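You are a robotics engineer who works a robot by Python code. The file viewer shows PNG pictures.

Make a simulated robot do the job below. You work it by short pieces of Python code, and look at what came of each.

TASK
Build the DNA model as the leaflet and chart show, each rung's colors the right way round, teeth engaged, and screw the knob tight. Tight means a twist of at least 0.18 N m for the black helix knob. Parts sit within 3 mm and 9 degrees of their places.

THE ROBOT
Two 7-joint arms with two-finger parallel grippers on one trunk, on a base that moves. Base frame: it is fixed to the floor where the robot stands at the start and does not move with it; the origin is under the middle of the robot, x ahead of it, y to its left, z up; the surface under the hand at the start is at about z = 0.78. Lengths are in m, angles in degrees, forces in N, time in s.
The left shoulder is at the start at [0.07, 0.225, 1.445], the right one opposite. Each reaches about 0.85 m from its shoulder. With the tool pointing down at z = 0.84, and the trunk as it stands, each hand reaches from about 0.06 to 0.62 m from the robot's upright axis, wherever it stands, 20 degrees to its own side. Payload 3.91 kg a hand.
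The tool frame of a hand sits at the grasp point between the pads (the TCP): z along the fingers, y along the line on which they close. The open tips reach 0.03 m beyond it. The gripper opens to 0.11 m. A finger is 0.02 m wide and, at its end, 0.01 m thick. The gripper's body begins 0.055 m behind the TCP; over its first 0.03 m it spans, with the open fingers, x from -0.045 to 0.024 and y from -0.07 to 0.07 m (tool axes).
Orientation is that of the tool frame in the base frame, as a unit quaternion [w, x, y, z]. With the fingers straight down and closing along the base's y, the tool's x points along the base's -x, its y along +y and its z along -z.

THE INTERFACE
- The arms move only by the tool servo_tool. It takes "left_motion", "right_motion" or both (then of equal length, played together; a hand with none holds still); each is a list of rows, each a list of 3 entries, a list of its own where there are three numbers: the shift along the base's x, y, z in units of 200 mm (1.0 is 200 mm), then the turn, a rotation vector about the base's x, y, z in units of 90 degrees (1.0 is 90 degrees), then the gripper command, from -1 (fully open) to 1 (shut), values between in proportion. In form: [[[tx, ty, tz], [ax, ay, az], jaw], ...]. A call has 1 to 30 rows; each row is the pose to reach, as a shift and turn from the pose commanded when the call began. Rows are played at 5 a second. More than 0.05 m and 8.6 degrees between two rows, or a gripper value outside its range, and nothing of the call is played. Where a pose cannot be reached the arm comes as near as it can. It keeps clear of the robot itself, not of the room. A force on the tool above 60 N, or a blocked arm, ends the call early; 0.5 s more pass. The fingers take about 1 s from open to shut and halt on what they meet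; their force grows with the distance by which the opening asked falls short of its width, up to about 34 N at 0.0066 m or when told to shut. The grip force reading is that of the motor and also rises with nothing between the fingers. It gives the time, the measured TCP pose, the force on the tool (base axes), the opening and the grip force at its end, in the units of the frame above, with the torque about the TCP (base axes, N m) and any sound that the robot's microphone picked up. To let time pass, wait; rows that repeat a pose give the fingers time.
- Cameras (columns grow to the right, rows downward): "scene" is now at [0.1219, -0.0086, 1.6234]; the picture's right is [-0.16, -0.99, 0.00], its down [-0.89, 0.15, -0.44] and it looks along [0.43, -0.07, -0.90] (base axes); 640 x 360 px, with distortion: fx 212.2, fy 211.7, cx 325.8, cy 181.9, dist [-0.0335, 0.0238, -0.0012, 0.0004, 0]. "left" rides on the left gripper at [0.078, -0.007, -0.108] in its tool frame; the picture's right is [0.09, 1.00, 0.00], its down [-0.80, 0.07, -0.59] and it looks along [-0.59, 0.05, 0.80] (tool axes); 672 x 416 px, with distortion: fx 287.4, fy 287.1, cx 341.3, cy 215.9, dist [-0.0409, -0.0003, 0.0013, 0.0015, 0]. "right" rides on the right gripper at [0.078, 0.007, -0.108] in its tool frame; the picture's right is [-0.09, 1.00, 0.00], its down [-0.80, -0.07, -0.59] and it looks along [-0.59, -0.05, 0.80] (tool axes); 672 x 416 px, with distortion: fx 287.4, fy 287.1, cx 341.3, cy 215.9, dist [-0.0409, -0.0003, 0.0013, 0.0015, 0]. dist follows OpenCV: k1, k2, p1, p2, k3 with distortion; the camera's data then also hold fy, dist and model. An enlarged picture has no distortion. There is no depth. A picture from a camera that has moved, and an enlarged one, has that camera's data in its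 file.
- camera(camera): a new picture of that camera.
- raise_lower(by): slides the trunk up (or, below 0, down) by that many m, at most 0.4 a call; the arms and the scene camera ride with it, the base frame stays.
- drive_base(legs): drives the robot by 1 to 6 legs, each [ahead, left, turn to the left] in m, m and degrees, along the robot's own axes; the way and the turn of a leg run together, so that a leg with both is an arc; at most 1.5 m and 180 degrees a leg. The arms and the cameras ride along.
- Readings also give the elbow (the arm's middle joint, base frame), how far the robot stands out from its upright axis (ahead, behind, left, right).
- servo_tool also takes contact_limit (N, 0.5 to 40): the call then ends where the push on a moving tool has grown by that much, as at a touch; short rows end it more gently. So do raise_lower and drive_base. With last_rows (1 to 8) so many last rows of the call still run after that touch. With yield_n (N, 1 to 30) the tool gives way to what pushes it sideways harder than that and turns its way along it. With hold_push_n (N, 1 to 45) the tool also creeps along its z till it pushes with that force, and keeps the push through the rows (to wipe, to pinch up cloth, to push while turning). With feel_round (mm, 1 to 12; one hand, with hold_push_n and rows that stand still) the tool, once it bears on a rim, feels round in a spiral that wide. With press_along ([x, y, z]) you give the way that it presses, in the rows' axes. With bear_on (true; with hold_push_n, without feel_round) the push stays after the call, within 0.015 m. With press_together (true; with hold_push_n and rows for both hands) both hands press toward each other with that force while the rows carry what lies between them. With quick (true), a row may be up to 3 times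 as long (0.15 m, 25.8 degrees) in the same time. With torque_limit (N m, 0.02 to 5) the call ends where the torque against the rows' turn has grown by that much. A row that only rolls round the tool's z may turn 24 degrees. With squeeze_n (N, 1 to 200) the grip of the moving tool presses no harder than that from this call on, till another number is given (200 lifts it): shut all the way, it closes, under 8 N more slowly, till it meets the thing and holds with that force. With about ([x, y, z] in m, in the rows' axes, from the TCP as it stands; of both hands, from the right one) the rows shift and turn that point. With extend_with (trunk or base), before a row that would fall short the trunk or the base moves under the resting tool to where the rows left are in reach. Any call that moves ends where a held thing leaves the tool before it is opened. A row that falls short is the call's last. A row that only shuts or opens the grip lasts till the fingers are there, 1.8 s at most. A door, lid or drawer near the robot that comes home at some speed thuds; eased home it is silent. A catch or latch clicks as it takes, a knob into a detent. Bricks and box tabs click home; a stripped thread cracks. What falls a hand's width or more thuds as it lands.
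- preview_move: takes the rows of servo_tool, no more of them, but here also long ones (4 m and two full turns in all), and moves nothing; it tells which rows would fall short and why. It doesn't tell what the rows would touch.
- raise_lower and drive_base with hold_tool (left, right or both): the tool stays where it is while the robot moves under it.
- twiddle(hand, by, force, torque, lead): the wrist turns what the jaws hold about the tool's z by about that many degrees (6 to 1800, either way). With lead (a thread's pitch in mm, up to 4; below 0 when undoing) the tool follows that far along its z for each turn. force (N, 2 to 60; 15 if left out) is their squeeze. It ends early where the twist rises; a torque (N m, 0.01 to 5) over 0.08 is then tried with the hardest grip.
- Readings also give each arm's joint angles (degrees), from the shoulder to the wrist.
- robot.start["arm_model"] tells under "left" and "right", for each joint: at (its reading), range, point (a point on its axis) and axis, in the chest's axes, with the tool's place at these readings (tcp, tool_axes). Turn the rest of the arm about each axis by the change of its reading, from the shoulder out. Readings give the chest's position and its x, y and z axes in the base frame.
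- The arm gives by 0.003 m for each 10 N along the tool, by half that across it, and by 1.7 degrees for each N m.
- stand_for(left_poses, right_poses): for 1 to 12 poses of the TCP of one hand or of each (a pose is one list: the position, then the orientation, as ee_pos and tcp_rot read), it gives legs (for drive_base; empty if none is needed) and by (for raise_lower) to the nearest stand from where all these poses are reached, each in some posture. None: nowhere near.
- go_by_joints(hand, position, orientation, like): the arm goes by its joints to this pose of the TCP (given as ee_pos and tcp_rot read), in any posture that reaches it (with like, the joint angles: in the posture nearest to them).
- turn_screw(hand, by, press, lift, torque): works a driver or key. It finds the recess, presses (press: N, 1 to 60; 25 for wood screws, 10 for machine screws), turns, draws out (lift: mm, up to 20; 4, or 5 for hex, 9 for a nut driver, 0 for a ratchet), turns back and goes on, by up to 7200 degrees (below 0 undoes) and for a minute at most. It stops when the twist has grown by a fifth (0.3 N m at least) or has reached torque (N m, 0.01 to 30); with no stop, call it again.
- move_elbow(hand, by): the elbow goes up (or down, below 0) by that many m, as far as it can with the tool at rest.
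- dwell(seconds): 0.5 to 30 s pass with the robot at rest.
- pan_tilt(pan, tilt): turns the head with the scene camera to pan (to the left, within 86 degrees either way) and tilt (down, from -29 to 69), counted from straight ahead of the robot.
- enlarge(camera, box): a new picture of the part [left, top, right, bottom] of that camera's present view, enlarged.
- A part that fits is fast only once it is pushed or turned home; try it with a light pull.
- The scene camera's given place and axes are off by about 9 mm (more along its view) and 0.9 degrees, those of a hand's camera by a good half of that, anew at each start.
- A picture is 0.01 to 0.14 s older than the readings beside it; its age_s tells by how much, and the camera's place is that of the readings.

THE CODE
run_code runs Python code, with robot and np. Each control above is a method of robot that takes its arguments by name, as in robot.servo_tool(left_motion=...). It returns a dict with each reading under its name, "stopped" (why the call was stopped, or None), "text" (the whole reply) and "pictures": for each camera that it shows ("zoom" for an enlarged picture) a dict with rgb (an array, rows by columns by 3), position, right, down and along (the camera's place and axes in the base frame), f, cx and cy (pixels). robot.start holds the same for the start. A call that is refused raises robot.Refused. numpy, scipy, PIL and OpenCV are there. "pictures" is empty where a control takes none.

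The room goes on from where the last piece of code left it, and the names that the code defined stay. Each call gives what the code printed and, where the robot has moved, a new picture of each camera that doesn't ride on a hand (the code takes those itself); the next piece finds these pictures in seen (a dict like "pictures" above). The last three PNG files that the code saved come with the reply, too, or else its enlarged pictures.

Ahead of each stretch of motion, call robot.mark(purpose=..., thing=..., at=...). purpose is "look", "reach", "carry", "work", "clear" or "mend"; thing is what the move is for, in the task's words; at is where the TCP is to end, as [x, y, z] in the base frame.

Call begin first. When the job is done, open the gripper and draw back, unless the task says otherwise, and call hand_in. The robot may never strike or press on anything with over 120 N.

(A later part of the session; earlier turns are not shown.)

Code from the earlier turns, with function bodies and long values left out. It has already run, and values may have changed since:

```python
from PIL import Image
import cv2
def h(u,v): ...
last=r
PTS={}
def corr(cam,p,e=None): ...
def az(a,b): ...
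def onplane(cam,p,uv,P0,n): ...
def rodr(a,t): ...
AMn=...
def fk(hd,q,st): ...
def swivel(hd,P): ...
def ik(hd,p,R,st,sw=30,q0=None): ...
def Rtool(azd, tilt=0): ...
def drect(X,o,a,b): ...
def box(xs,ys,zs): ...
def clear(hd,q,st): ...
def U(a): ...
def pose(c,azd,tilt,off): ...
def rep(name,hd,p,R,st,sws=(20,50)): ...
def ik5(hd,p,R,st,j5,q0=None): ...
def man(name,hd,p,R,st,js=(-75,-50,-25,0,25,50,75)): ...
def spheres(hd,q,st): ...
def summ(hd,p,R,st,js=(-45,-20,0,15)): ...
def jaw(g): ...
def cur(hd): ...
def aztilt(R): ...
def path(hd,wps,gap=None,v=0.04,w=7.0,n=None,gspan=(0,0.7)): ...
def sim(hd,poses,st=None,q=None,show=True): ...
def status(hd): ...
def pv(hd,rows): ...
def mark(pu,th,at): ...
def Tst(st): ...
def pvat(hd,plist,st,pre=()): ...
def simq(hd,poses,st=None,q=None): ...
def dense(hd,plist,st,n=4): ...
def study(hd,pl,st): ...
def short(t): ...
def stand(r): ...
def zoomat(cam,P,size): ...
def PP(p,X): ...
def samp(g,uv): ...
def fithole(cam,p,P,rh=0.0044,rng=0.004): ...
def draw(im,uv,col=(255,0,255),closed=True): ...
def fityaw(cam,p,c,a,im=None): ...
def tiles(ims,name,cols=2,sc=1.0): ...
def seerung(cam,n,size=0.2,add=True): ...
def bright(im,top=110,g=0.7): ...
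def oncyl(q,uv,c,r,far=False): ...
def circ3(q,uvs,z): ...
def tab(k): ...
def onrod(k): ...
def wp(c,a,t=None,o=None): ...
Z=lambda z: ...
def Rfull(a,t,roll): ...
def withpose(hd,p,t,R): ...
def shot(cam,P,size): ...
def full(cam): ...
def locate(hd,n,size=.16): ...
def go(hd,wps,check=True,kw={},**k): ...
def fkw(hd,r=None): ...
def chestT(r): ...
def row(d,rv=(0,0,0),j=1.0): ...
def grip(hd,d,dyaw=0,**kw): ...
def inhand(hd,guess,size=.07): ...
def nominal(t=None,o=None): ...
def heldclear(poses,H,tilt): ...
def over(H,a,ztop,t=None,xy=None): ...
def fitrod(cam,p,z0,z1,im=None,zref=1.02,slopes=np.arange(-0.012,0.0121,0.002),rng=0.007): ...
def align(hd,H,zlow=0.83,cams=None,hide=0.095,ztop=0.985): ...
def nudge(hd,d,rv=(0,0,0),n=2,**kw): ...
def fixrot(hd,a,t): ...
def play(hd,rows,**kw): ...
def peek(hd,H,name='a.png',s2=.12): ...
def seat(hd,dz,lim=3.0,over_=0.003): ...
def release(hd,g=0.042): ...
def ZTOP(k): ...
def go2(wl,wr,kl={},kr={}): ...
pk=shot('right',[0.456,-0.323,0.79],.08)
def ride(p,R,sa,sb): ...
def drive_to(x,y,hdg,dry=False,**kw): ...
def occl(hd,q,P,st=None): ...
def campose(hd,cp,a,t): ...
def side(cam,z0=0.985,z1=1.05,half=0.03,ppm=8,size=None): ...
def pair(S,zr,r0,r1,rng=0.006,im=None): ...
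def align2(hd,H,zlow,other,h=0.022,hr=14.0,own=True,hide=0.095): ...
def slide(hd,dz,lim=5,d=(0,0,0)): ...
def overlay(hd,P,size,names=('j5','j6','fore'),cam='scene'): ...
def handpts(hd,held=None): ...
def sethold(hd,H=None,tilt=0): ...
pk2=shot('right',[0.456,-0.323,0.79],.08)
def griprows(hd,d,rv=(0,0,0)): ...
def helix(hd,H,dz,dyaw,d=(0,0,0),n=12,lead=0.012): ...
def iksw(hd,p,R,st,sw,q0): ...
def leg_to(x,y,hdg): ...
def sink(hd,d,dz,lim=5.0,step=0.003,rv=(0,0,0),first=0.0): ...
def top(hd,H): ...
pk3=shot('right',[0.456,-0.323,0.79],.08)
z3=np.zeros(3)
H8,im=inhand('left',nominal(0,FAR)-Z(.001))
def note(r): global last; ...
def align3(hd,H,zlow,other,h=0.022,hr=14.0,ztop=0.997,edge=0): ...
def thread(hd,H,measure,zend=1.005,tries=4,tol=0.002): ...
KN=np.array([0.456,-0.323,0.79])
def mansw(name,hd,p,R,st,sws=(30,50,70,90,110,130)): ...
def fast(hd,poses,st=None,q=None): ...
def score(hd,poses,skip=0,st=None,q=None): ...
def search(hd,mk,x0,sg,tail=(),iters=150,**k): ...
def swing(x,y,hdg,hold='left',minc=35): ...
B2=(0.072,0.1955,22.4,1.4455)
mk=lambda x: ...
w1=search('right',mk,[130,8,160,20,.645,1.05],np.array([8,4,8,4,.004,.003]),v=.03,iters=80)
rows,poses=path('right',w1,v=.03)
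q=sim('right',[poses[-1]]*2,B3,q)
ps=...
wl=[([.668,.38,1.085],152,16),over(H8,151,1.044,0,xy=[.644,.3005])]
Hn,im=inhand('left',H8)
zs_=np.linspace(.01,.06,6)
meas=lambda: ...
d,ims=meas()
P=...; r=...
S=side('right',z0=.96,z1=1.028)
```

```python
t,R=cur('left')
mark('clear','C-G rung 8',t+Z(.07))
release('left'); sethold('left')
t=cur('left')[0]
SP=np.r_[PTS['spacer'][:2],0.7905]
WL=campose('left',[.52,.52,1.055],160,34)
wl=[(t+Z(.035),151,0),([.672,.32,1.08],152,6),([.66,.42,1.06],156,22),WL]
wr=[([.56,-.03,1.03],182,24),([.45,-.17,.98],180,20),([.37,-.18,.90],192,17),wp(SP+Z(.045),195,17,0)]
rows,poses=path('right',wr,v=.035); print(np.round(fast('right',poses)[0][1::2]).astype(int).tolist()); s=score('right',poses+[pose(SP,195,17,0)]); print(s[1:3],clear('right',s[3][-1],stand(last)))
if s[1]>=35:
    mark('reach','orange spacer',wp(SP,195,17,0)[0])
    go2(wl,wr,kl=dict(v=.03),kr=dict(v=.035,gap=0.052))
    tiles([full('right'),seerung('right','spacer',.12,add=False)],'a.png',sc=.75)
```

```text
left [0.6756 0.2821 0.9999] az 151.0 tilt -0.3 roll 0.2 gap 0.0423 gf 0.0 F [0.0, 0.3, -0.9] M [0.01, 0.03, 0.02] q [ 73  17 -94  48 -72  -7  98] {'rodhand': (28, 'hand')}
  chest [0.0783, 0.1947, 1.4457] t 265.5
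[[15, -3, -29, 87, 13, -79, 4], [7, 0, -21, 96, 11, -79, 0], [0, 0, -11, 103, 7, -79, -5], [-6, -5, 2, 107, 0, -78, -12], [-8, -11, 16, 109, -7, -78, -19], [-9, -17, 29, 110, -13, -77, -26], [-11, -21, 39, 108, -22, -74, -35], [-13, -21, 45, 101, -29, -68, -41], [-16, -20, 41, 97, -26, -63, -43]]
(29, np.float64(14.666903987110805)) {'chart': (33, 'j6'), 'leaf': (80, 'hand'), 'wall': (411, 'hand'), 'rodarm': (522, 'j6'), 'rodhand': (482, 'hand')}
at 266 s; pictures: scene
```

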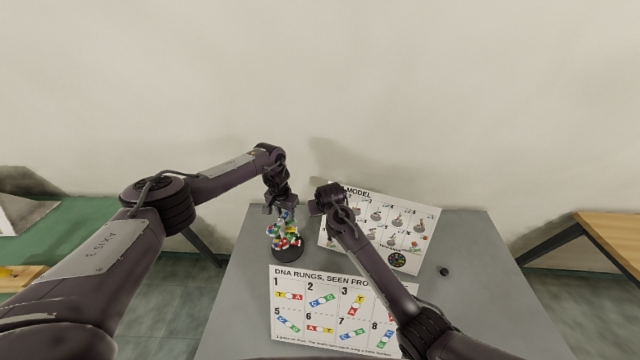

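```python
mk=lambda x:[([.56,-.03,1.03],x[0],x[1]),([x[6],x[7],.97],x[2],x[3]),([x[8],x[9],.885],x[4],x[5]),wp(SP+Z(.04),x[4],x[5],0)]
def search2(hd,mk,x0,sg,tailf,iters=200,**k):
    rng=np.random.default_rng(1); x=np.array(x0,float); f=lambda x:score(hd,path(hd,mk(x),**k)[1]+tailf(x)); b=f(x)
    for i in range(iters):
        y=x+rng.normal(size=len(x))*sg*(rng.random(len(x))<.5)*(1 if i<iters*.6 else .4); s=f(y)
        if s[0]>b[0]: x,b=y,s
    print('best',np.round(x,3),'clear',b[1],'pen %.1f'%b[2]); print(np.round(b[3][1::2]).astype(int).tolist()); return x
x=search2('right',mk,[180,24,165,20,185,22,.47,-.2,.39,-.19],np.array([8,3,8,3,6,3,.01,.01,.008,.008]),lambda x:[pose(SP,x[4],x[5],0)],v=.035)
for a_,t_ in ((195,17),(185,25),(200,25),(215,17)): mansw('%d/%d'%(a_,t_),'right',*pose(SP,a_,t_,0),stand(last),(-10,0,15,30))
```

```text
best [171.447  25.05  157.31   19.526 211.144  11.192   0.506  -0.204   0.408
  -0.168] clear 31 pen 0.1
[[14, -2, -31, 88, 15, -79, 6], [7, 3, -27, 98, 17, -79, 5], [0, 5, -18, 103, 16, -78, 4], [-4, 3, -7, 105, 13, -77, 1], [-5, 0, 6, 103, 9, -75, -3], [-4, -3, 16, 98, 5, -74, -6], [-5, -7, 24, 97, -7, -75, -15], [-4, -8, 29, 96, -17, -76, -24], [-5, -9, 32, 94, -25, -77, -32], [-8, -9, 33, 93, -33, -75, -39], [-16, -9, 33, 94, -33, -69, -41], [-16, -6, 29, 85, -28, -61, -42]]
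195/17 -10 [-15 -17  40  87 -22 -56 -45] {'chart': (33, 'j6')}
195/17 0 [-18 -10  33  87 -27 -53 -33] {'chart': (32, 'j6')}
195/17 15 [-22   0  24  86 -31 -48 -16] {'chart': (33, 'j6')}
195/17 30 [-24  11  14  86 -33 -43  -1] {'chart': (36, 'j6')}
185/25 -10 [-17 -19  44  87 -28 -45 -36] {'chart': (35, 'hand')}
185/25 0 [-21 -13  36  87 -29 -42 -26] {'chart': (35, 'hand')}
185/25 15 [-26  -3  25  87 -28 -37 -12] {'chart': (35, 'hand')}
185/25 30 [-29   8  15  87 -26 -33   1] {'chart': (35, 'hand')}
200/25 -10 [-12 -18  51  84 -38 -51 -47] {'chart': (44, 'hand')}
200/25 0 [-16 -12  43  83 -40 -47 -37] {'chart': (44, 'hand')}
200/25 15 [-21  -3  32  83 -40 -41 -24] {'chart': (44, 'hand')}
200/25 30 [-25   7  21  84 -38 -34 -11] {'chart': (44, 'hand')}
215/17 -10 [-10 -15  45  84 -30 -62 -61] {'chart': (46, 'hand')}
215/17 0 [-14  -9  39  83 -37 -58 -48] {'chart': (46, 'hand')}
215/17 15 [-18   1  29  82 -43 -52 -31] {'chart': (46, 'hand')}
215/17 30 [-20  11  18  81 -44 -45 -17] {'chart': (46, 'hand')}
at 266 s; pictures: none, as the robot has not moved
```

```python
AS,TS=208,19
wr=[([.56,-.03,1.03],171,25),([.485,-.21,.975],157,20),([.40,-.185,.885],203,17),wp(SP+Z(.04),AS,TS,0)]
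rows,poses=path('right',wr,v=.035); s=score('right',poses+[pose(SP,AS,TS,0)]); print(s[1:3],np.round(s[3][-6:]).astype(int).tolist())
pl=[(np.array([.63,.2,1.06]),Rtool(235,TS))]+[pose(np.r_[PTS['tip'][:2],z],AS+47,TS,0) for z in (1.03,1.01,.995)]
print(short(pvat('right',pl,B2))); sim('right',dense('right',pl,B2),B2)
if s[1]>=35:
    mark('reach','orange spacer',wp(SP,AS,TS,0)[0])
    go2(wl,wr,kl=dict(v=.03),kr=dict(v=.035,gap=0.052))
    tiles([full('right'),seerung('right','spacer',.12,add=False)],'a.png',sc=.75)
```

```text
(36, np.float64(5.9717805715382575)) [[-6, -13, 41, 96, -31, -72, -34], [-7, -13, 43, 94, -36, -71, -38], [-11, -14, 44, 93, -39, -67, -41], [-13, -15, 44, 93, -41, -64, -42], [-14, -16, 45, 93, -41, -63, -43], [-14, -12, 41, 84, -35, -56, -46]]
ok
sim right 16 err0 [ 17 -13   9  81 -16 -86 -43] {'chart': (64, 'hand', 0), 'rodhand': (12, 'hand', 1)}
sim left 22 err0 [ 57  70 -92  94 -22 -14  88] {'rodhand': (33, 'hand', 8)}
sim right 22 err0 [-15 -15  44  93 -42 -62 -42] {'chart': (30, 'hand', 21), 'leaf': (46, 'hand', 11)}
every row is in reach
left [0.6409 0.4843 1.0075] az 160.0 tilt 34.3 roll 0.0 gap 0.0423 gf 0.0 F [0.1, 0.2, 0.8] M [0.0, 0.01, -0.01] q [ 56  71 -91  94 -22 -14  88] {}
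right [ 0.3527 -0.1627  0.8554] az 208.0 tilt 18.8 roll 0.3 gap 0.0507 gf 0.1 F [-0.4, 0.2, 0.3] M [0.0, 0.03, 0.0] q [-16 -11  41  92 -46 -60 -34] {'chart': (32, 'hand')}
right spacer [0.2 0.8] r 4.39 s 0.72
at 271 s; pictures: scene, a.png
```

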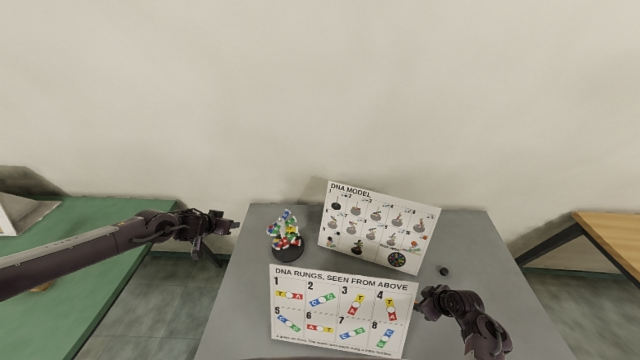

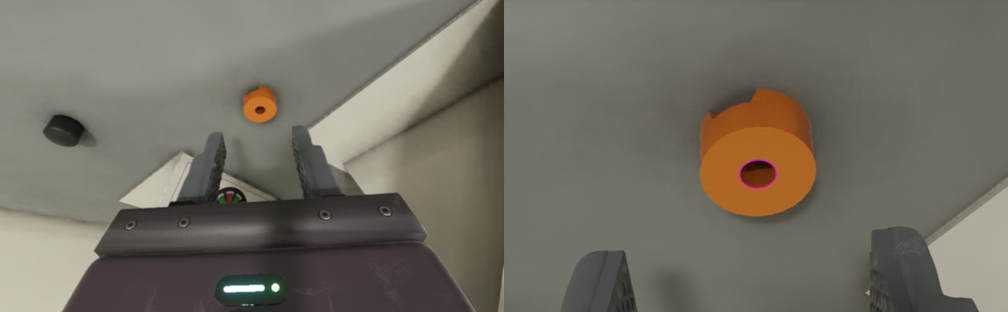

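```python
def locsp():
    p=shot('right',PTS['spacer'],.1); c,r_,uv,s=fithole('right',p,PTS['spacer']); print('spacer',c,r_,s); return np.r_[c[:2],0.7905],p
PTS['spacer'][2]=0.7932
c,p=locsp()
pk5=shot('right',KN,.08)
go('right',[wp(c+Z(.0015),AS,TS,0)],v=.015)
c,p=locsp(); d=wp(c,AS,TS,0)[0]-cur('right')[0]; print(d*1000,d@U(AS)*1000,d@U(AS+90)*1000)
tiles([p['rgb'],shot('left',np.r_[PTS['tip'][:2],.96],.2)['rgb'][::-1,::-1]],'a.png')
```

```text
spacer [ 0.3606 -0.1551  0.7932] 0.004426715268358623 0.708951023239382
sim right 5 err0 [-16  -8  37  84 -38 -54 -38] {'chart': (33, 'hand', 0)}
preview: every row is in reach
right [ 0.3519 -0.1583  0.8117] az 208.0 tilt 19.2 roll -0.1 gap 0.0507 gf 0.1 F [0.3, -0.2, 0.9] M [-0.01, -0.01, -0.02] q [-16  -8  37  83 -39 -53 -38] {'chart': (45, 'hand')}
  chest [0.0753, 0.1953, 1.4449] t 272.3
  miss mm [-1.8  0.5 -3. ]
spacer [ 0.358  -0.1558  0.7932] 0.004333345367947091 0.6099309150249765
[-0.8402 -1.1727  1.4924] 1.2923783395808934 0.6409758004836497
at 272 s; pictures: scene, a.png
```

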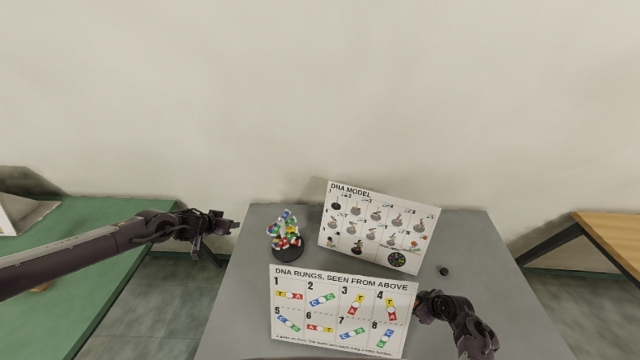

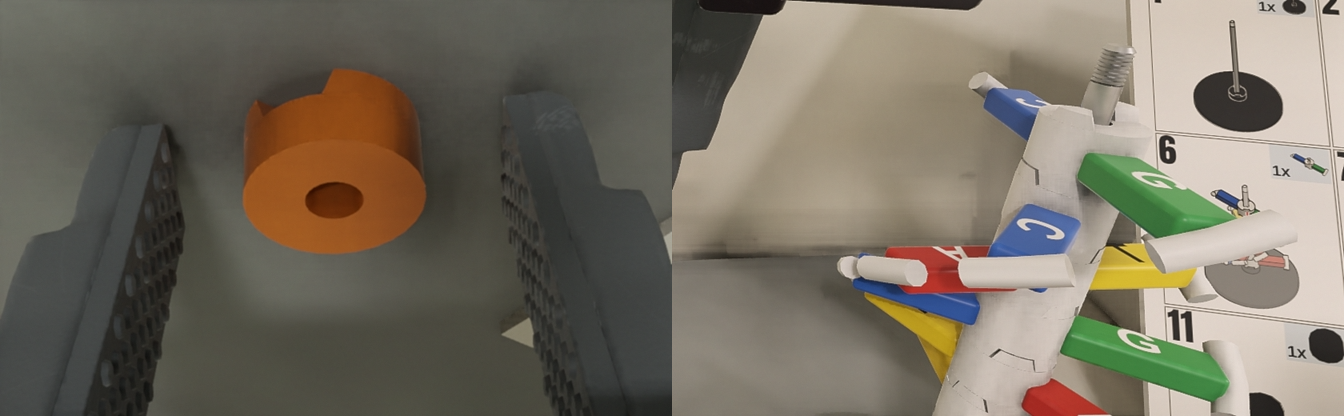

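```python
play('right',griprows('right',U(AS)*0.0005+Z(.0003))[1:])
TSP=aztilt(cur('right')[1])[1]
t,R=cur('right'); HS,im=inhand('right',R.T@(np.r_[c[:2],0.7932]-t))
pn=shot('right',t+R@HS-Z(.006),.06)
tiles([pn['rgb']],'a.png',1,2)
```

```text
right [ 0.3524 -0.1581  0.8121] az 208.0 tilt 19.0 roll -0.2 gap 0.0267 gf 33.1 F [0.7, 0.7, 0.6] M [0.0, -0.05, -0.01] q [-16  -8  36  84 -38 -53 -38] {'chart': (44, 'hand')}
  chest [0.0753, 0.1955, 1.4449] t 274.4
in hand [ 0.0774 -0.0132 19.9672] r 4.39 s 0.63
at 274 s; pictures: scene, a.png
```

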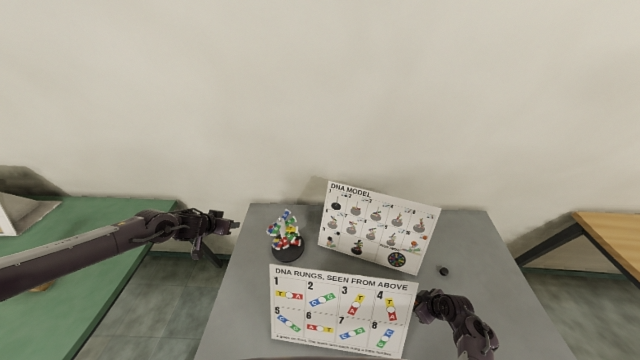

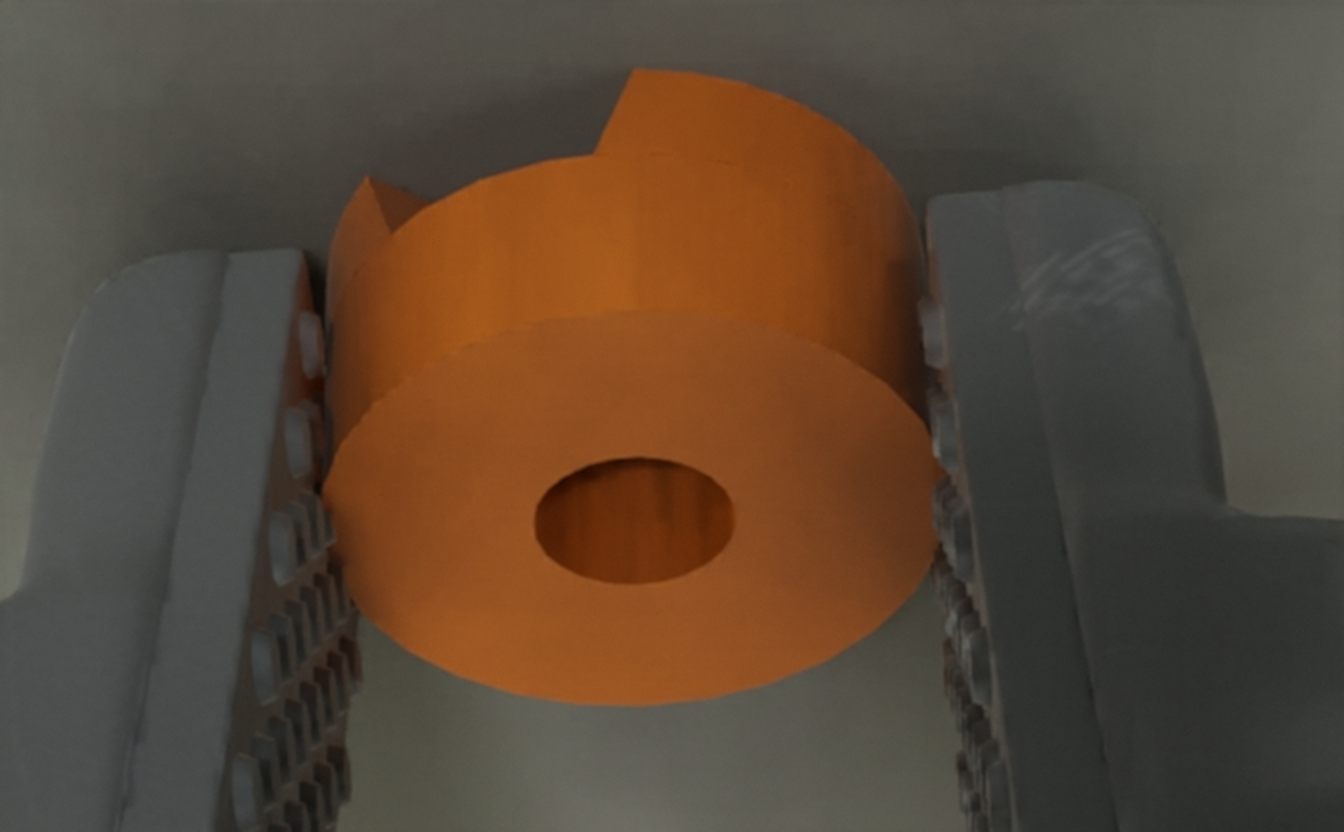

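```python
q=corr('right',pn); c=t+R@HS; N=[oncyl(q,h(*uv),c,.014) for uv in ((636,68),(368,176),(594,154),(390,234))]; print(N)
NOTCH=np.mean([n[0] for n in N])-aztilt(R)[0]; APL=277-NOTCH; print(NOTCH,APL)
pp,RR=ride([.635,.24,1.07],Rtool(APL,TSP),B2,stand(last)); print(pp,aztilt(RR))
wr=[(t+[.004,-.004,.03],208,TSP),([.41,-.185,.89],210,TSP),([.51,-.12,1.0],218,TSP),(pp,aztilt(RR)[0],TSP)]
rows,poses=path('right',wr,v=.03); print(np.round(fast('right',poses)[0][1::2]).astype(int).tolist()); s=score('right',poses); print(s[1:3]); pv('right',rows)
print(short(pvat('right',poses+[ride(over(HS,APL,z,TSP)[0],Rtool(APL,TSP),B2,stand(last)) for z in (1.037,1.02,1.0)],stand(last))))
```

```text
[(np.float64(201.5), np.float64(-13.5)), (np.float64(257.2), np.float64(-13.1)), (np.float64(209.3), np.float64(-8.6)), (np.float64(250.3), np.float64(-8.4))]
21.571279296637044 255.42872070336296
[ 0.5886 -0.0401  1.0694] (np.float64(226.2576275646565), np.float64(19.039155118463082))
[[-16, -9, 38, 89, -42, -58, -35], [-9, -8, 42, 90, -50, -66, -31], [-2, -9, 43, 91, -55, -74, -28], [4, -13, 43, 94, -58, -83, -26], [9, -17, 41, 96, -59, -90, -25], [14, -19, 37, 95, -58, -95, -24], [19, -20, 31, 92, -56, -99, -23], [21, -20, 28, 90, -56, -100, -22]]
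(42, np.float64(26.747858312039945))
preview: every row is in reach
ok
at 274 s; pictures: scene
```

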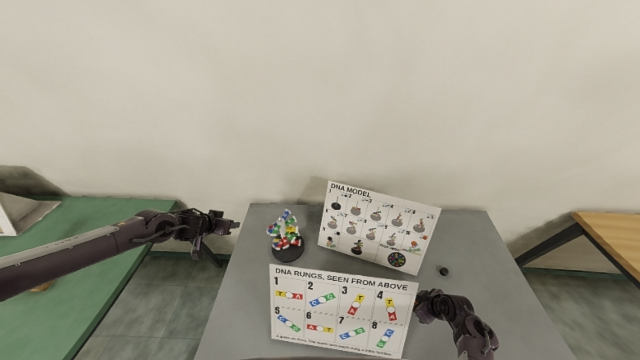

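```python
tailp=[ride(over(HS,APL,z,TSP)[0],Rtool(APL,TSP),B2,stand(last)) for z in (1.037,1.02,1.0)]
def score(hd,poses,skip=0,st=None,q=None,ntail=0):
    st=stand(last) if st is None else st; Q,err=fast(hd,poses,st,q); rg=AMn[hd]['rg']; Qc=Q[:len(Q)-ntail]
    cl=min(min(v[0] for k,v in clear(hd,q_,st).items() if k in('chart','leaf','wall')) for q_ in list(Qc[skip::2])+[Qc[-1]])
    pen=np.clip(rg[:,0]+4-Q,0,99).max()+np.clip(Q-rg[:,1]+4,0,99).max()+np.clip(-10-Q[:,1],0,99).max()+np.clip(np.minimum(-88-Q[:,5],38-np.abs(Q[:,6])),0,99).max()+err*2000+np.clip(np.abs(Q[:,4])-55,0,99).max()
    return min(cl,45)-5*pen-0.02*np.abs(np.diff(Q,axis=0)).sum(),cl,pen,Q
mk=lambda x:[(t+[.004,-.004,.03],208,TSP),([.42,-.19,.885],x[0],x[1]),([x[4],x[5],.99],x[2],x[3]),(pp,aztilt(RR)[0],TSP)]
x=search2('right',mk,[190,15,215,5,.51,-.13],np.array([8,3,8,3,.008,.008]),lambda x:tailp,v=.03)
wr=mk(x); rows,poses=path('right',wr,v=.03); print(short(pvat('right',poses[1::2]+poses[-1:]+tailp,stand(last)))); sim('right',poses)
```

```text
best [160.996  19.492 217.028   6.11    0.504  -0.138] clear 23 pen 8.0
[[-16, -9, 38, 89, -42, -58, -35], [-15, -12, 39, 93, -36, -60, -29], [-15, -14, 35, 95, -23, -59, -25], [-15, -14, 31, 96, -9, -59, -20], [-11, -12, 26, 97, -2, -64, -19], [-8, -10, 26, 97, -9, -73, -24], [-4, -8, 25, 97, -15, -81, -30], [0, -7, 23, 96, -21, -89, -35], [5, -6, 20, 95, -24, -96, -40], [10, -10, 18, 95, -26, -99, -42], [14, -15, 18, 95, -26, -99, -44], [16, -17, 18, 94, -25, -98, -44], [18, -14, 10, 83, -23, -90, -37]]
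ok
sim right 24 err0 [ 16 -17  18  94 -24 -98 -44] {'chart': (21, 'j5', 9), 'leaf': (46, 'hand', 12)}
at 274 s; pictures: scene
```

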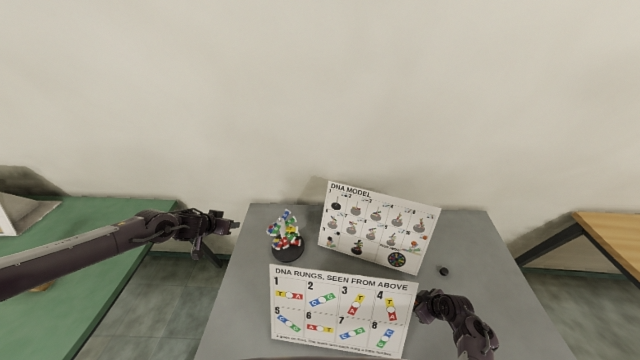

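```python
B4=(0.035,0.19,27,1.4455)
pp,RR=ride([.64,.26,1.07],Rtool(APL,12),B4,stand(last)); print(pp,aztilt(RR))
tailp=[ride(over(HS,APL,z,TSP)[0],Rtool(APL,TSP),B4,stand(last)) for z in (1.037,1.02,1.0)]
wr=[(t+[.004,-.004,.03],208,TSP),([.415,-.205,.885],190,11),([.505,-.15,.99],212,1),(pp,aztilt(RR)[0],12)]
rows,poses=path('right',wr,v=.03); s=score('right',poses+tailp,ntail=3); print(s[1:3],np.round(s[3][1::2]).astype(int).tolist(),np.round(s[3][-1]))
okp=short(pvat('right',poses[1::2]+poses[-1:]+tailp,stand(last))); print(okp)
assert s[1]>=30 and okp=='ok'
mark('carry','orange spacer',over(HS,APL,1.0012,TSP)[0])
r=go('right',wr,v=.03); assert not r['stopped']
r=swing(0.031,0.188,27)
```

```text
[ 0.6171 -0.0826  1.0694] (np.float64(221.6576275646565), np.float64(12.000000000000002))
(21, np.float64(11.741083915749181)) [[-16, -9, 38, 89, -42, -58, -35], [-12, -8, 37, 92, -35, -65, -29], [-6, -4, 31, 91, -25, -75, -23], [-1, -3, 25, 92, -27, -87, -24], [5, -2, 20, 92, -29, -96, -27], [11, -4, 17, 90, -30, -101, -28], [18, -6, 16, 87, -30, -102, -31], [23, -9, 17, 84, -30, -100, -32], [24, -11, 19, 80, -30, -91, -33], [23, -9, 17, 75, -29, -85, -33]] [ 23.  -9.  17.  75. -29. -85. -33.]
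ok
Traceback (most recent call last):
  File "code121", line 7, in <module>
    assert s[1]>=30 and okp=='ok'
           ^^^^^^^^^^^^^^^^^^^^^^
AssertionError
at 274 s; pictures: scene
```

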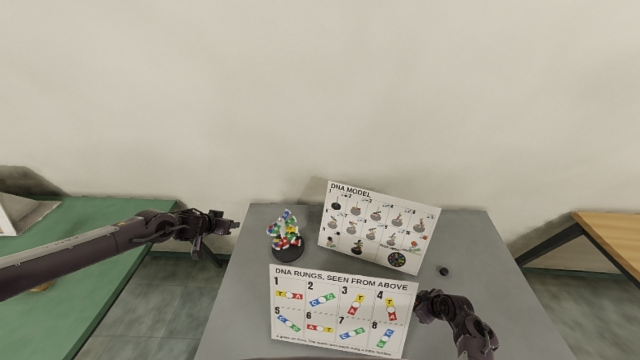

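```python
def search3(hd,mk,x0,sg,tail,ntail,iters=300,**k):
    rng=np.random.default_rng(1); x=np.array(x0,float); f=lambda x:score(hd,path(hd,mk(x),**k)[1]+list(tail),ntail=ntail); b=f(x)
    for i in range(iters):
        y=x+rng.normal(size=len(x))*sg*(rng.random(len(x))<.4)*(1 if i<iters*.6 else .4); s=f(y)
        if s[0]>b[0]: x,b=y,s
    print('best',np.round(x,3),'clear',b[1],'pen %.1f'%b[2]); print(np.round(b[3][1::2]).astype(int).tolist(),np.round(b[3][-1])); return x
mk=lambda x:[(t+[.006,-.008,.03],208,TSP-2),([x[6],x[7],.885],x[0],x[1]),([x[4],x[5],.99],x[2],x[3]),(pp,x[8],x[9])]
x=search3('right',mk,[200,8,225,0,.49,-.15,.41,-.21,228,8],np.array([8,3,8,3,.008,.008,.008,.008,4,3]),tailp,3,v=.03)
wr=mk(x); rows,poses=path('right',wr,v=.03); print(short(pvat('right',poses[1::2]+poses[-1:]+tailp,stand(last)))); sim('right',poses)
```

```text
best [217.693   8.438 223.746   5.893   0.512  -0.183   0.419  -0.211 233.586
  11.728] clear 22 pen 4.2
[[-16, -8, 37, 89, -40, -59, -35], [-8, -3, 36, 87, -43, -70, -35], [-1, 0, 34, 85, -45, -79, -35], [6, -2, 33, 87, -46, -89, -35], [12, -4, 32, 87, -46, -96, -35], [18, -6, 29, 85, -45, -101, -35], [23, -8, 26, 83, -44, -103, -35], [27, -10, 24, 80, -44, -103, -35], [25, -11, 20, 79, -39, -91, -26], [23, -8, 17, 74, -37, -85, -25]] [ 23.  -8.  17.  74. -37. -85. -25.]
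ok
sim right 17 err0 [  27  -11   23   79  -42 -102  -37] {'chart': (42, 'hand', 1), 'leaf': (22, 'hand', 11)}
at 274 s; pictures: scene
```

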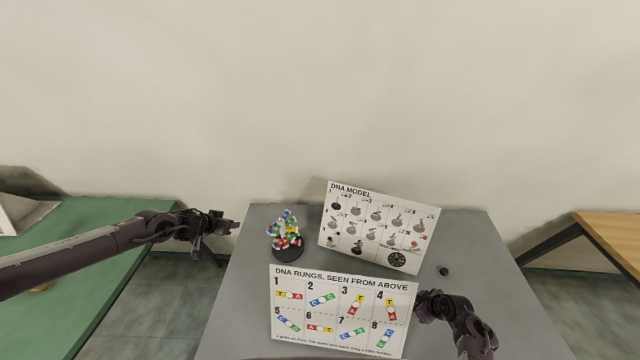

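```python
pp=np.array([.585,-.06,1.07])
mk=lambda x:[(t+[.006,-.008,.03],206,TSP-1),([x[6],x[7],.885],x[0],x[1]),([x[4],x[5],.99],x[2],x[3]),(pp,x[8],x[9])]
x=search3('right',mk,[180,16,220,3,.485,-.16,.43,-.22,228,8],np.array([8,3,8,3,.008,.008,.008,.008,4,3]),tailp,3,v=.03)
wr=mk(x); rows,poses=path('right',wr,v=.03); okp=short(pvat('right',poses[1::2]+poses[-1:]+tailp,stand(last))); s=score('right',poses+tailp,ntail=3); print(okp)
assert s[1]>=30 and okp=='ok' and s[2]<6
mark('carry','orange spacer',over(HS,APL,1.0012,TSP)[0])
r=go('right',wr,v=.03); assert not r['stopped']
r=swing(0.031,0.188,27)
```

```text
best [156.734  14.563 228.519   2.022   0.485  -0.143   0.409  -0.219 228.948
   6.936] clear 43 pen 1.9
[[-16, -9, 38, 89, -40, -58, -35], [-15, -11, 38, 93, -33, -62, -29], [-14, -12, 36, 94, -22, -62, -23], [-13, -11, 33, 94, -11, -63, -18], [-10, -8, 28, 95, -2, -69, -14], [-7, -7, 28, 95, -9, -76, -20], [-5, -6, 28, 95, -16, -81, -26], [-3, -6, 28, 95, -22, -86, -32], [-1, -5, 26, 95, -27, -91, -38], [2, -5, 23, 96, -32, -96, -44], [7, -6, 18, 96, -31, -102, -42], [13, -8, 14, 93, -29, -104, -40], [18, -10, 12, 90, -27, -105, -38], [23, -12, 18, 81, -24, -92, -38], [22, -10, 16, 76, -24, -86, -38]] [ 22. -10.  16.  76. -24. -86. -38.]
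ok
sim right 27 err0 [  19  -10   12   89  -27 -105  -38] {'chart': (40, 'j5', 9), 'leaf': (51, 'hand', 14)}
preview: every row is in reach
right [ 0.5839 -0.0596  1.071 ] az 228.8 tilt 6.9 roll 0.0 gap 0.0267 gf 33.3 F [-0.5, 0.3, 0.5] M [-0.01, 0.02, 0.02] q [  18  -10   10   91  -23 -105  -41] {'leaf': (59, 'hand')}
  chest [0.0769, 0.1964, 1.446] t 280.3
  miss mm [-1.1  0.4  1. ]
left ends [0.6412 0.4844 1.0071] [ 68.   7. -95.  40. -35.   1.  74.] {}
right ends [0.6019 0.2559 1.0747] [  18.  -10.   10.   91.  -23. -105.  -41.] {'leaf': (59, 'hand'), 'rodhand': (46, 'hand')}
[0.0345, 0.1885, 25.7] 286.1
left [0.6501 0.4698 1.0077] az 158.8 tilt 34.1 roll -0.1 gap 0.0423 gf 0.1 F [-0.2, -0.3, -0.5] M [-0.01, 0.03, 0.0] q [ 68   8 -94  43 -36  -1  74] {}
right [0.604  0.2453 1.0702] az 261.2 tilt 6.9 roll -0.0 gap 0.0267 gf 32.8 F [-0.1, 0.4, -0.3] M [0.02, 0.0, 0.0] q [  17   -7    5   92   -9 -105  -51] {'rodhand': (54, 'hand')}
at 286 s; pictures: scene
```

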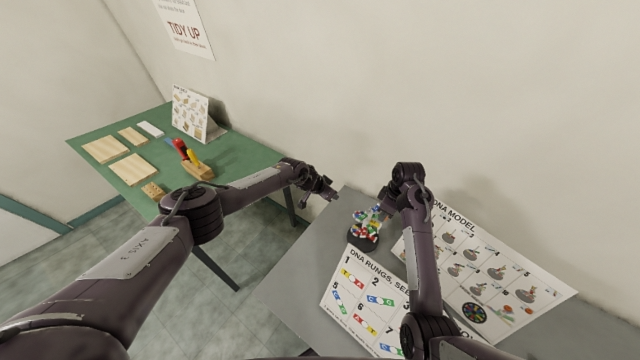

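```python
wr=[([.63,.285,1.066],256,16),over(HS,APL,1.036,TSP,xy=[.6445,.3005])]
r=go('right',wr,v=.02,w=5); assert not r['stopped']
note(robot.dwell(seconds=0.5))
Hn,im=inhand('right',HS); P=top('right',Hn); print(P)
S=side('left',z0=.98,z1=1.048); So=side('right',z0=.98,z1=1.048)
tiles([cv2.resize(S['im'],None,fx=.75,fy=.75),shot('scene',P-Z(.02),.12)['rgb'],shot('right',P-Z(.025),.12)['rgb'],cv2.resize(So['im'],None,fx=.75,fy=.75)],'a.png')
```

```text
sim right 6 err0 [ 22 -13  12  82  -7 -91 -51] {'rodhand': (32, 'hand', 4)}
preview: right hand would fall short: row 5, 6 (row 5: the arm would meet the robot's body; short by 0.012 m and 2.0 degrees; another posture of the arm reaches the last pose; with extend_with the robot looks for a place from which the rows are in reach)
Traceback (most recent call last):
  File "code124", line 2, in <module>
    r=go('right',wr,v=.02,w=5); assert not r['stopped']
  File "code37", line 12, in go
    if not pv(hd,rows): raise RuntimeError('not in reach')
                        ^^^^^^^^^^^^^^^^^^^^^^^^^^^^^^^^^^
RuntimeError: not in reach
at 286 s; pictures: scene
```

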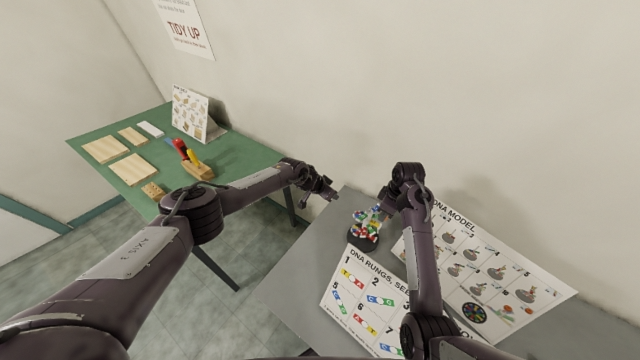

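```python
for st,aa in ((stand(last),235),(stand(last),243),((0.02,0.185,32,1.4455),APL),((0.038,0.19,33,1.4455),APL)):
    pl=[(np.array([.63,.285,1.066]),Rtool(aa+3,15))]+[(over(HS,a,z,TSP)[0],Rtool(a,TSP)) for a,z in ((aa,1.036),(aa,1.025),(aa,1.015),(aa,1.009),((aa+APL)/2,1.008),(APL,1.007),(APL,.999))]
    print(st,aa,short(pvat('right',pl,st))); print(np.round(fast('right',dense('right',pl,st),st)[0][3::4][:,[1,4,5,6]]).astype(int).tolist())
```

```text
(0.0403, 0.1912, np.float64(25.455462208714973), 1.4451) 235 ok
[[-8, 2, -93, -34], [-9, 3, -87, -34], [-9, 3, -86, -34], [-9, 2, -84, -34], [-9, 2, -83, -34], [-11, -4, -85, -42], [-12, -10, -87, -49], [-12, -10, -86, -49]]
(0.0403, 0.1912, np.float64(25.455462208714973), 1.4451) 243 row 2, 3, 4, 5, 6, 7, 8  the arm would meet the robot's body 0.019 5.0
[[-9, -2, -95, -41], [-11, -1, -89, -41], [-11, -1, -87, -41], [-11, -1, -86, -41], [-11, -1, -85, -42], [-12, -5, -86, -46], [-12, -9, -87, -51], [-12, -9, -86, -51]]
(0.02, 0.185, 32, 1.4455) 255.42872070336296 ok
[[-8, -6, -97, -54], [-10, -6, -92, -54], [-10, -6, -90, -54], [-10, -6, -89, -54], [-10, -6, -88, -55], [-10, -6, -88, -55], [-10, -6, -88, -55], [-10, -6, -87, -55]]
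(0.038, 0.19, 33, 1.4455) 255.42872070336296 row 4, 5, 6, 7, 8  the arm would meet the robot's body 0.011 0.0
[[-9, -6, -99, -54], [-11, -6, -93, -54], [-11, -6, -92, -55], [-11, -6, -90, -55], [-11, -6, -89, -55], [-11, -6, -89, -55], [-11, -6, -89, -55], [-11, -6, -88, -55]]
at 286 s; pictures: scene
```

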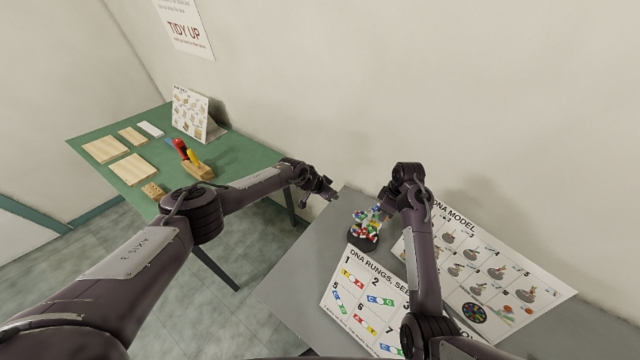

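```python
st=(-0.002,0.185,30,1.4455)
pl=[(np.array([.63,.285,1.066]),Rtool(APL+3,15))]+[(over(HS,APL,z,TSP)[0],Rtool(APL,TSP)) for z in (1.036,1.025,1.015,1.007,.999)]
okp=short(pvat('right',pl,st)); print(okp,np.round(fast('right',dense('right',pl,st),st)[0][3::4][:,[1,4,5,6]]).astype(int).tolist()); assert okp=='ok'
r=swing(-0.007,0.182,30,hold=None)
wr=[([.615,.29,1.066],258,15),over(HS,APL,1.036,TSP,xy=[.6445,.3005])]
r=go('right',wr,v=.02,w=5); assert not r['stopped']
note(robot.dwell(seconds=0.5))
Hn,im=inhand('right',HS); P=top('right',Hn); print(P)
S=side('left',z0=.98,z1=1.048); So=side('right',z0=.98,z1=1.048)
tiles([cv2.resize(S['im'],None,fx=.75,fy=.75),shot('scene',P-Z(.02),.12)['rgb'],shot('right',P-Z(.025),.12)['rgb'],cv2.resize(So['im'],None,fx=.75,fy=.75)],'a.png')
```

```text
ok [[-7, -7, -95, -54], [-9, -6, -90, -54], [-9, -6, -88, -54], [-9, -6, -87, -54], [-8, -6, -86, -54], [-8, -6, -85, -55]]
left ends [0.5859 0.5076 1.0126] [ 68.   8. -94.  43. -36.  -1.  74.] {}
right ends [0.5568 0.2803 1.0744] [  17.   -7.    5.   92.   -9. -105.  -51.] {'chart': (65, 'hand'), 'rodhand': (48, 'hand')}
[-0.0084, 0.1802, 29.8] 287.6
left [0.581  0.5097 1.0106] az 163.1 tilt 34.5 roll -0.1 gap 0.0423 gf 0.0 F [-0.2, -0.1, 0.0] M [0.01, -0.05, 0.0] q [ 68   8 -93  43 -36  -1  74] {}
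right [0.5517 0.283  1.0743] az 265.5 tilt 6.9 roll -0.1 gap 0.0267 gf 33.3 F [0.2, 0.2, -0.8] M [-0.04, 0.01, 0.01] q [  17   -7    5   92   -9 -105  -51] {'chart': (57, 'hand')}
sim right 7 err0 [ 29  -8  19  73  -6 -90 -54] {'chart': (65, 'hand', 0), 'rodhand': (25, 'hand', 3)}
preview: every row is in reach
right [0.6454 0.2925 1.0536] az 255.6 tilt 19.2 roll 0.1 gap 0.0267 gf 33.2 F [-0.3, -0.1, -0.2] M [-0.04, -0.04, 0.0] q [ 28  -9  19  75  -7 -90 -54] {'rodhand': (32, 'hand')}
  chest [-0.0014, 0.184, 1.4459] t 290.2
  miss mm [ 2.5 -1.8 -1.3]
in hand [ 0.1658 -0.037  19.9364] r 4.36 s 0.72
[0.6473 0.2989 1.0344]
at 291 s; pictures: scene, a.png
```

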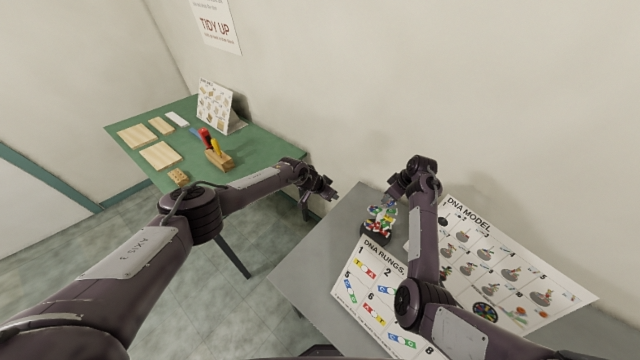

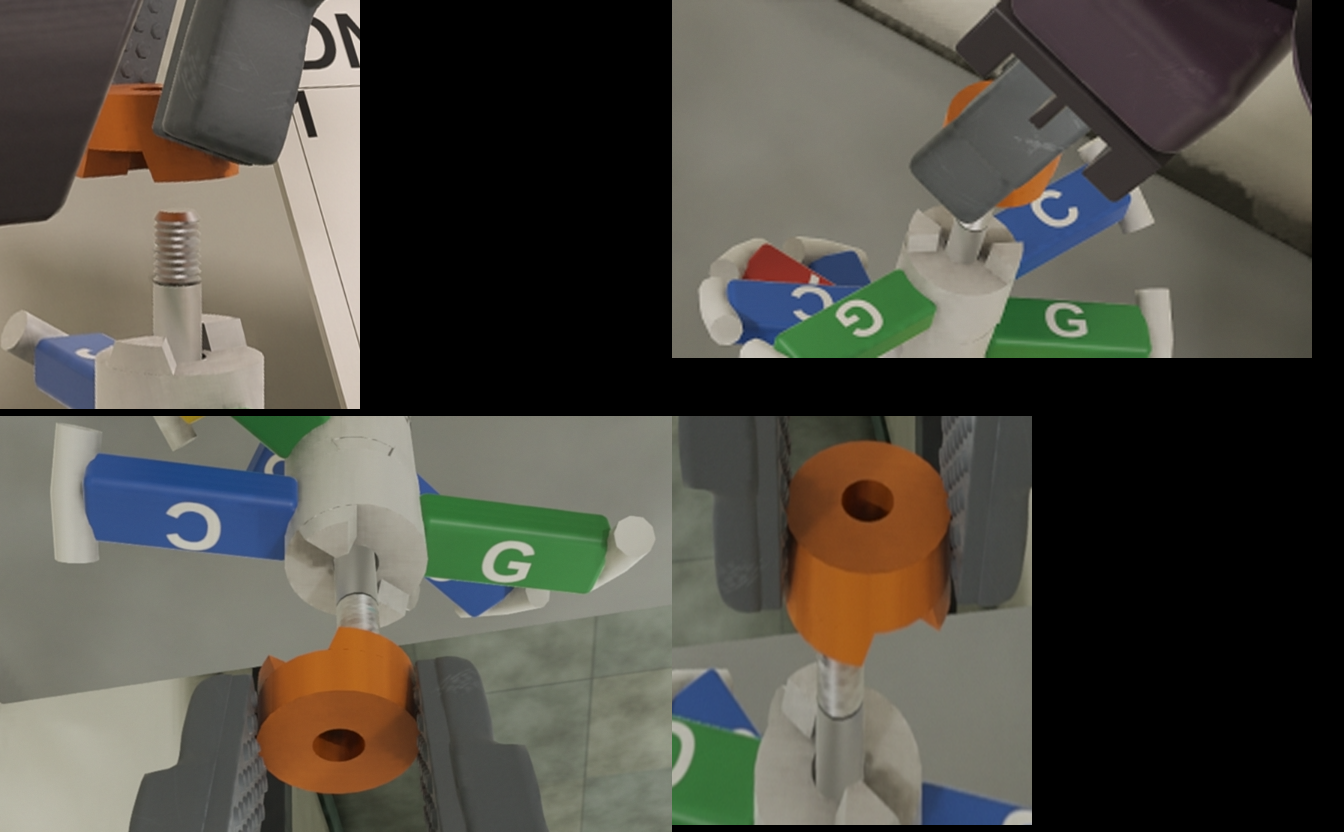

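```python
def omask(im): f=im.astype(float); return (f[...,0]>1.45*f[...,1])&(f[...,0]<3.3*f[...,1])&(f[...,1]>1.5*f[...,2])&(f[...,0]>60)
RODC={}
def meas_sp(upd=True):
    P=top('right',Hn); A=[];b=[];ims=[]
    for cam in ('right','left','scene'):
        S=side(cam,z0=.98,z1=1.048); im=S['im'].copy()
        if upd: RODC[cam]=pair(S,[(.992,1.0)],3.7,4.1,im=im)[0]
        cr=RODC[cam]; m=omask(S['im']); m[S['zs']<P[2]-.045]=False; cols=np.where(m.sum(0)>=4)[0]; l,r_=S['tt'][cols[0]],S['tt'][cols[-1]]
        c=(P-PTS['tip'])@S['n'] if cam=='right' else r_+0.0139 if cam=='left' else (l+r_)/2
        print(cam,np.round(S['n'][:2],2),'rod %.2f edges %.1f %.1f centre %.2f need %.2f'%(cr*1e3,l*1e3,r_*1e3,c*1e3,(cr-c)*1e3)); A.append(S['n'][:2]); b.append(cr-c); ims.append(cv2.resize(im,None,fx=.75,fy=.75))
    d=np.linalg.lstsq(np.array(A),b,rcond=None)[0]; print('shift',d*1000,'res',(np.array(A)@d-b)*1000); return np.r_[d,0],ims
d,ims=meas_sp(); assert np.linalg.norm(d)<.006
nudge('right',d*0.85-Z(.004),n=3)
note(robot.dwell(seconds=0.5))
d,ims=meas_sp(); Image.fromarray(np.hstack(ims)).save('a.png')
```

```text
right [-0.96  0.28] rod 2.12 edges 10.9 -16.4 centre -2.53 need 4.66
left [0.8 0.6] rod 0.44 edges 17.0 -9.5 centre 4.40 need -3.96
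scene [-0.1   0.99] rod -0.06 edges 12.9 -14.3 centre -0.69 need 0.63
shift [-4.9143  0.0604] res [ 0.0771  0.0839 -0.0725]
right [0.6423 0.2947 1.0488] az 255.6 tilt 19.1 roll 0.0 gap 0.0267 gf 33.3 F [0.3, 1.1, -0.1] M [0.05, 0.05, 0.01] q [ 27  -9  19  75  -7 -90 -54] {'rodhand': (32, 'hand')}
  chest [-0.0014, 0.1841, 1.4459] t 291.7
right [-0.95  0.31] rod 1.75 edges 14.6 -12.3 centre 1.37 need 0.38
left [0.8 0.6] rod 0.44 edges 16.1 -11.8 centre 2.15 need -1.71
scene [-0.1   0.99] rod -5.94 edges 15.1 -12.4 centre 1.37 need -7.31
shift [-0.3277 -5.6229] res [-1.8169 -1.9482  1.7507]
at 292 s; pictures: scene, a.png
```

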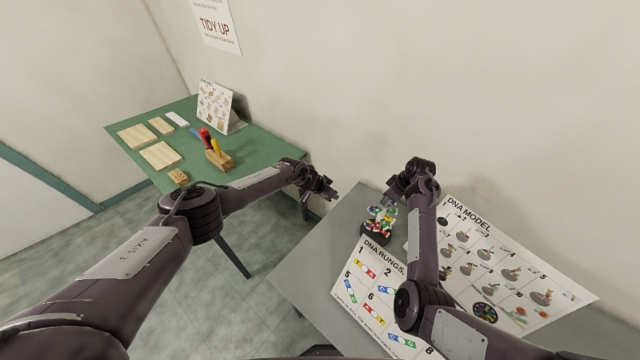

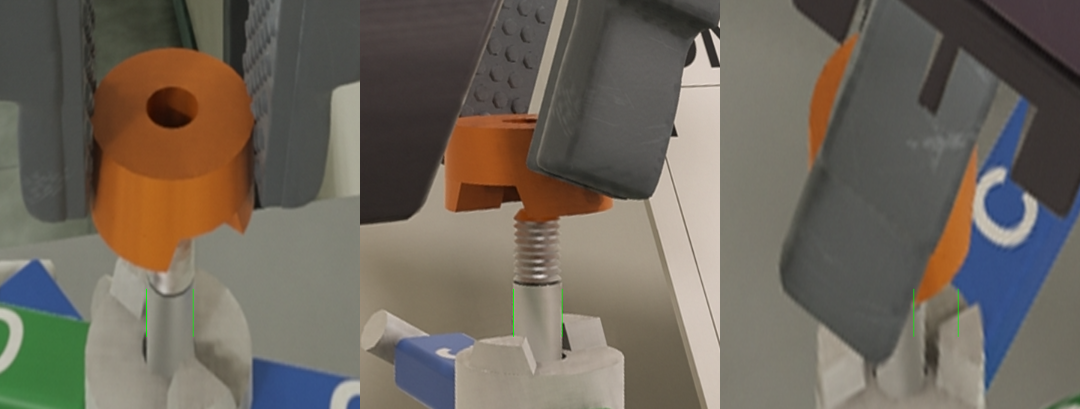

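```python
RODC['scene']=-0.00006
d,ims=meas_sp(False); P=top('right',Hn)
r=sink('right',d*0.8,P[2]-1.0012+0.001,lim=5,step=0.003); P=top('right',Hn); print(P)
d,ims=meas_sp(False); Image.fromarray(np.hstack(ims)).save('a.png')
```

```text
right [-0.95  0.31] rod 1.75 edges 14.6 -12.3 centre 1.37 need 0.38
left [0.8 0.6] rod 0.44 edges 16.1 -11.8 centre 2.15 need -1.71
scene [-0.1   0.99] rod -0.06 edges 15.1 -12.4 centre 1.37 need -1.43
shift [-0.936  -1.5587] res [ 0.0229  0.0246 -0.0221]
STOPPED: stopped in row 12 (right hand): the force on the tool changed by as much as was asked; the commanded pose now lies on the row's li
right [0.6399 0.2933 1.0217] az 255.4 tilt 19.1 roll -0.1 gap 0.0267 gf 33.0 F [2.4, 0.4, 0.3] M [0.02, -0.07, -0.02] q [ 26  -9  20  73  -7 -86 -54] {'rodhand': (31, 'hand')}
  chest [-0.001, 0.1841, 1.4458] t 295.3
[0.6416 0.2995 1.0028]
right [-0.94  0.33] rod 1.75 edges 16.6 -10.9 centre 3.02 need -1.27
left [0.8 0.6] rod 0.44 edges 13.9 -13.9 centre 0.02 need 0.41
scene [-0.1   0.99] rod -0.06 edges 13.6 -13.8 centre -0.06 need 0.00
shift [ 1.0048 -0.1632] res [ 0.272   0.2892 -0.2654]
at 295 s; pictures: scene, a.png
```

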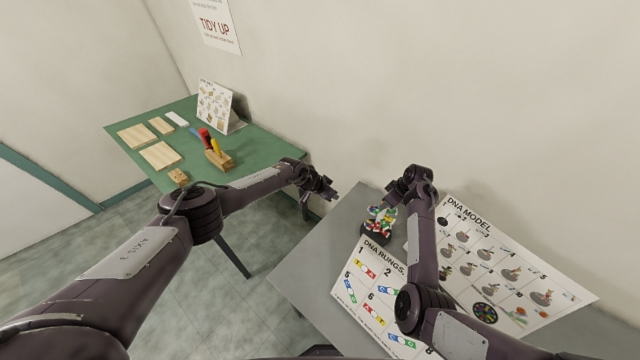

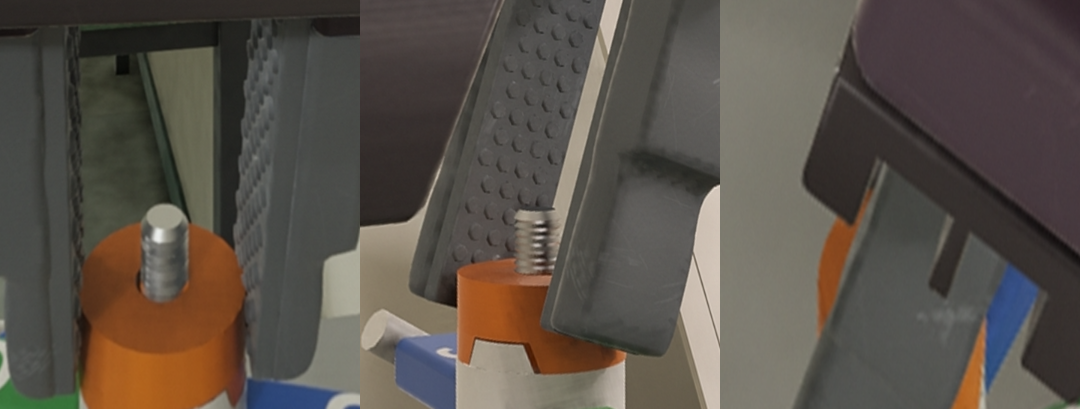

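```python
t,R=cur('right')
mark('clear','orange spacer',t+Z(.05))
play('right',[row(z3,j=jaw(0.035)),row(z3,j=jaw(0.052))])
tiles([bright(p['rgb'],140) for p in (pk,pk2,pk3,pk5)],'a.png')
```

```text
right [0.6393 0.293  1.0234] az 255.5 tilt 19.0 roll -0.0 gap 0.0525 gf 0.1 F [1.0, -0.2, 0.8] M [0.02, -0.01, -0.02] q [ 26  -9  19  73  -7 -86 -54] {'rodhand': (29, 'hand')}
  chest [-0.0014, 0.184, 1.4459] t 296.5
at 297 s; pictures: scene, a.png
```

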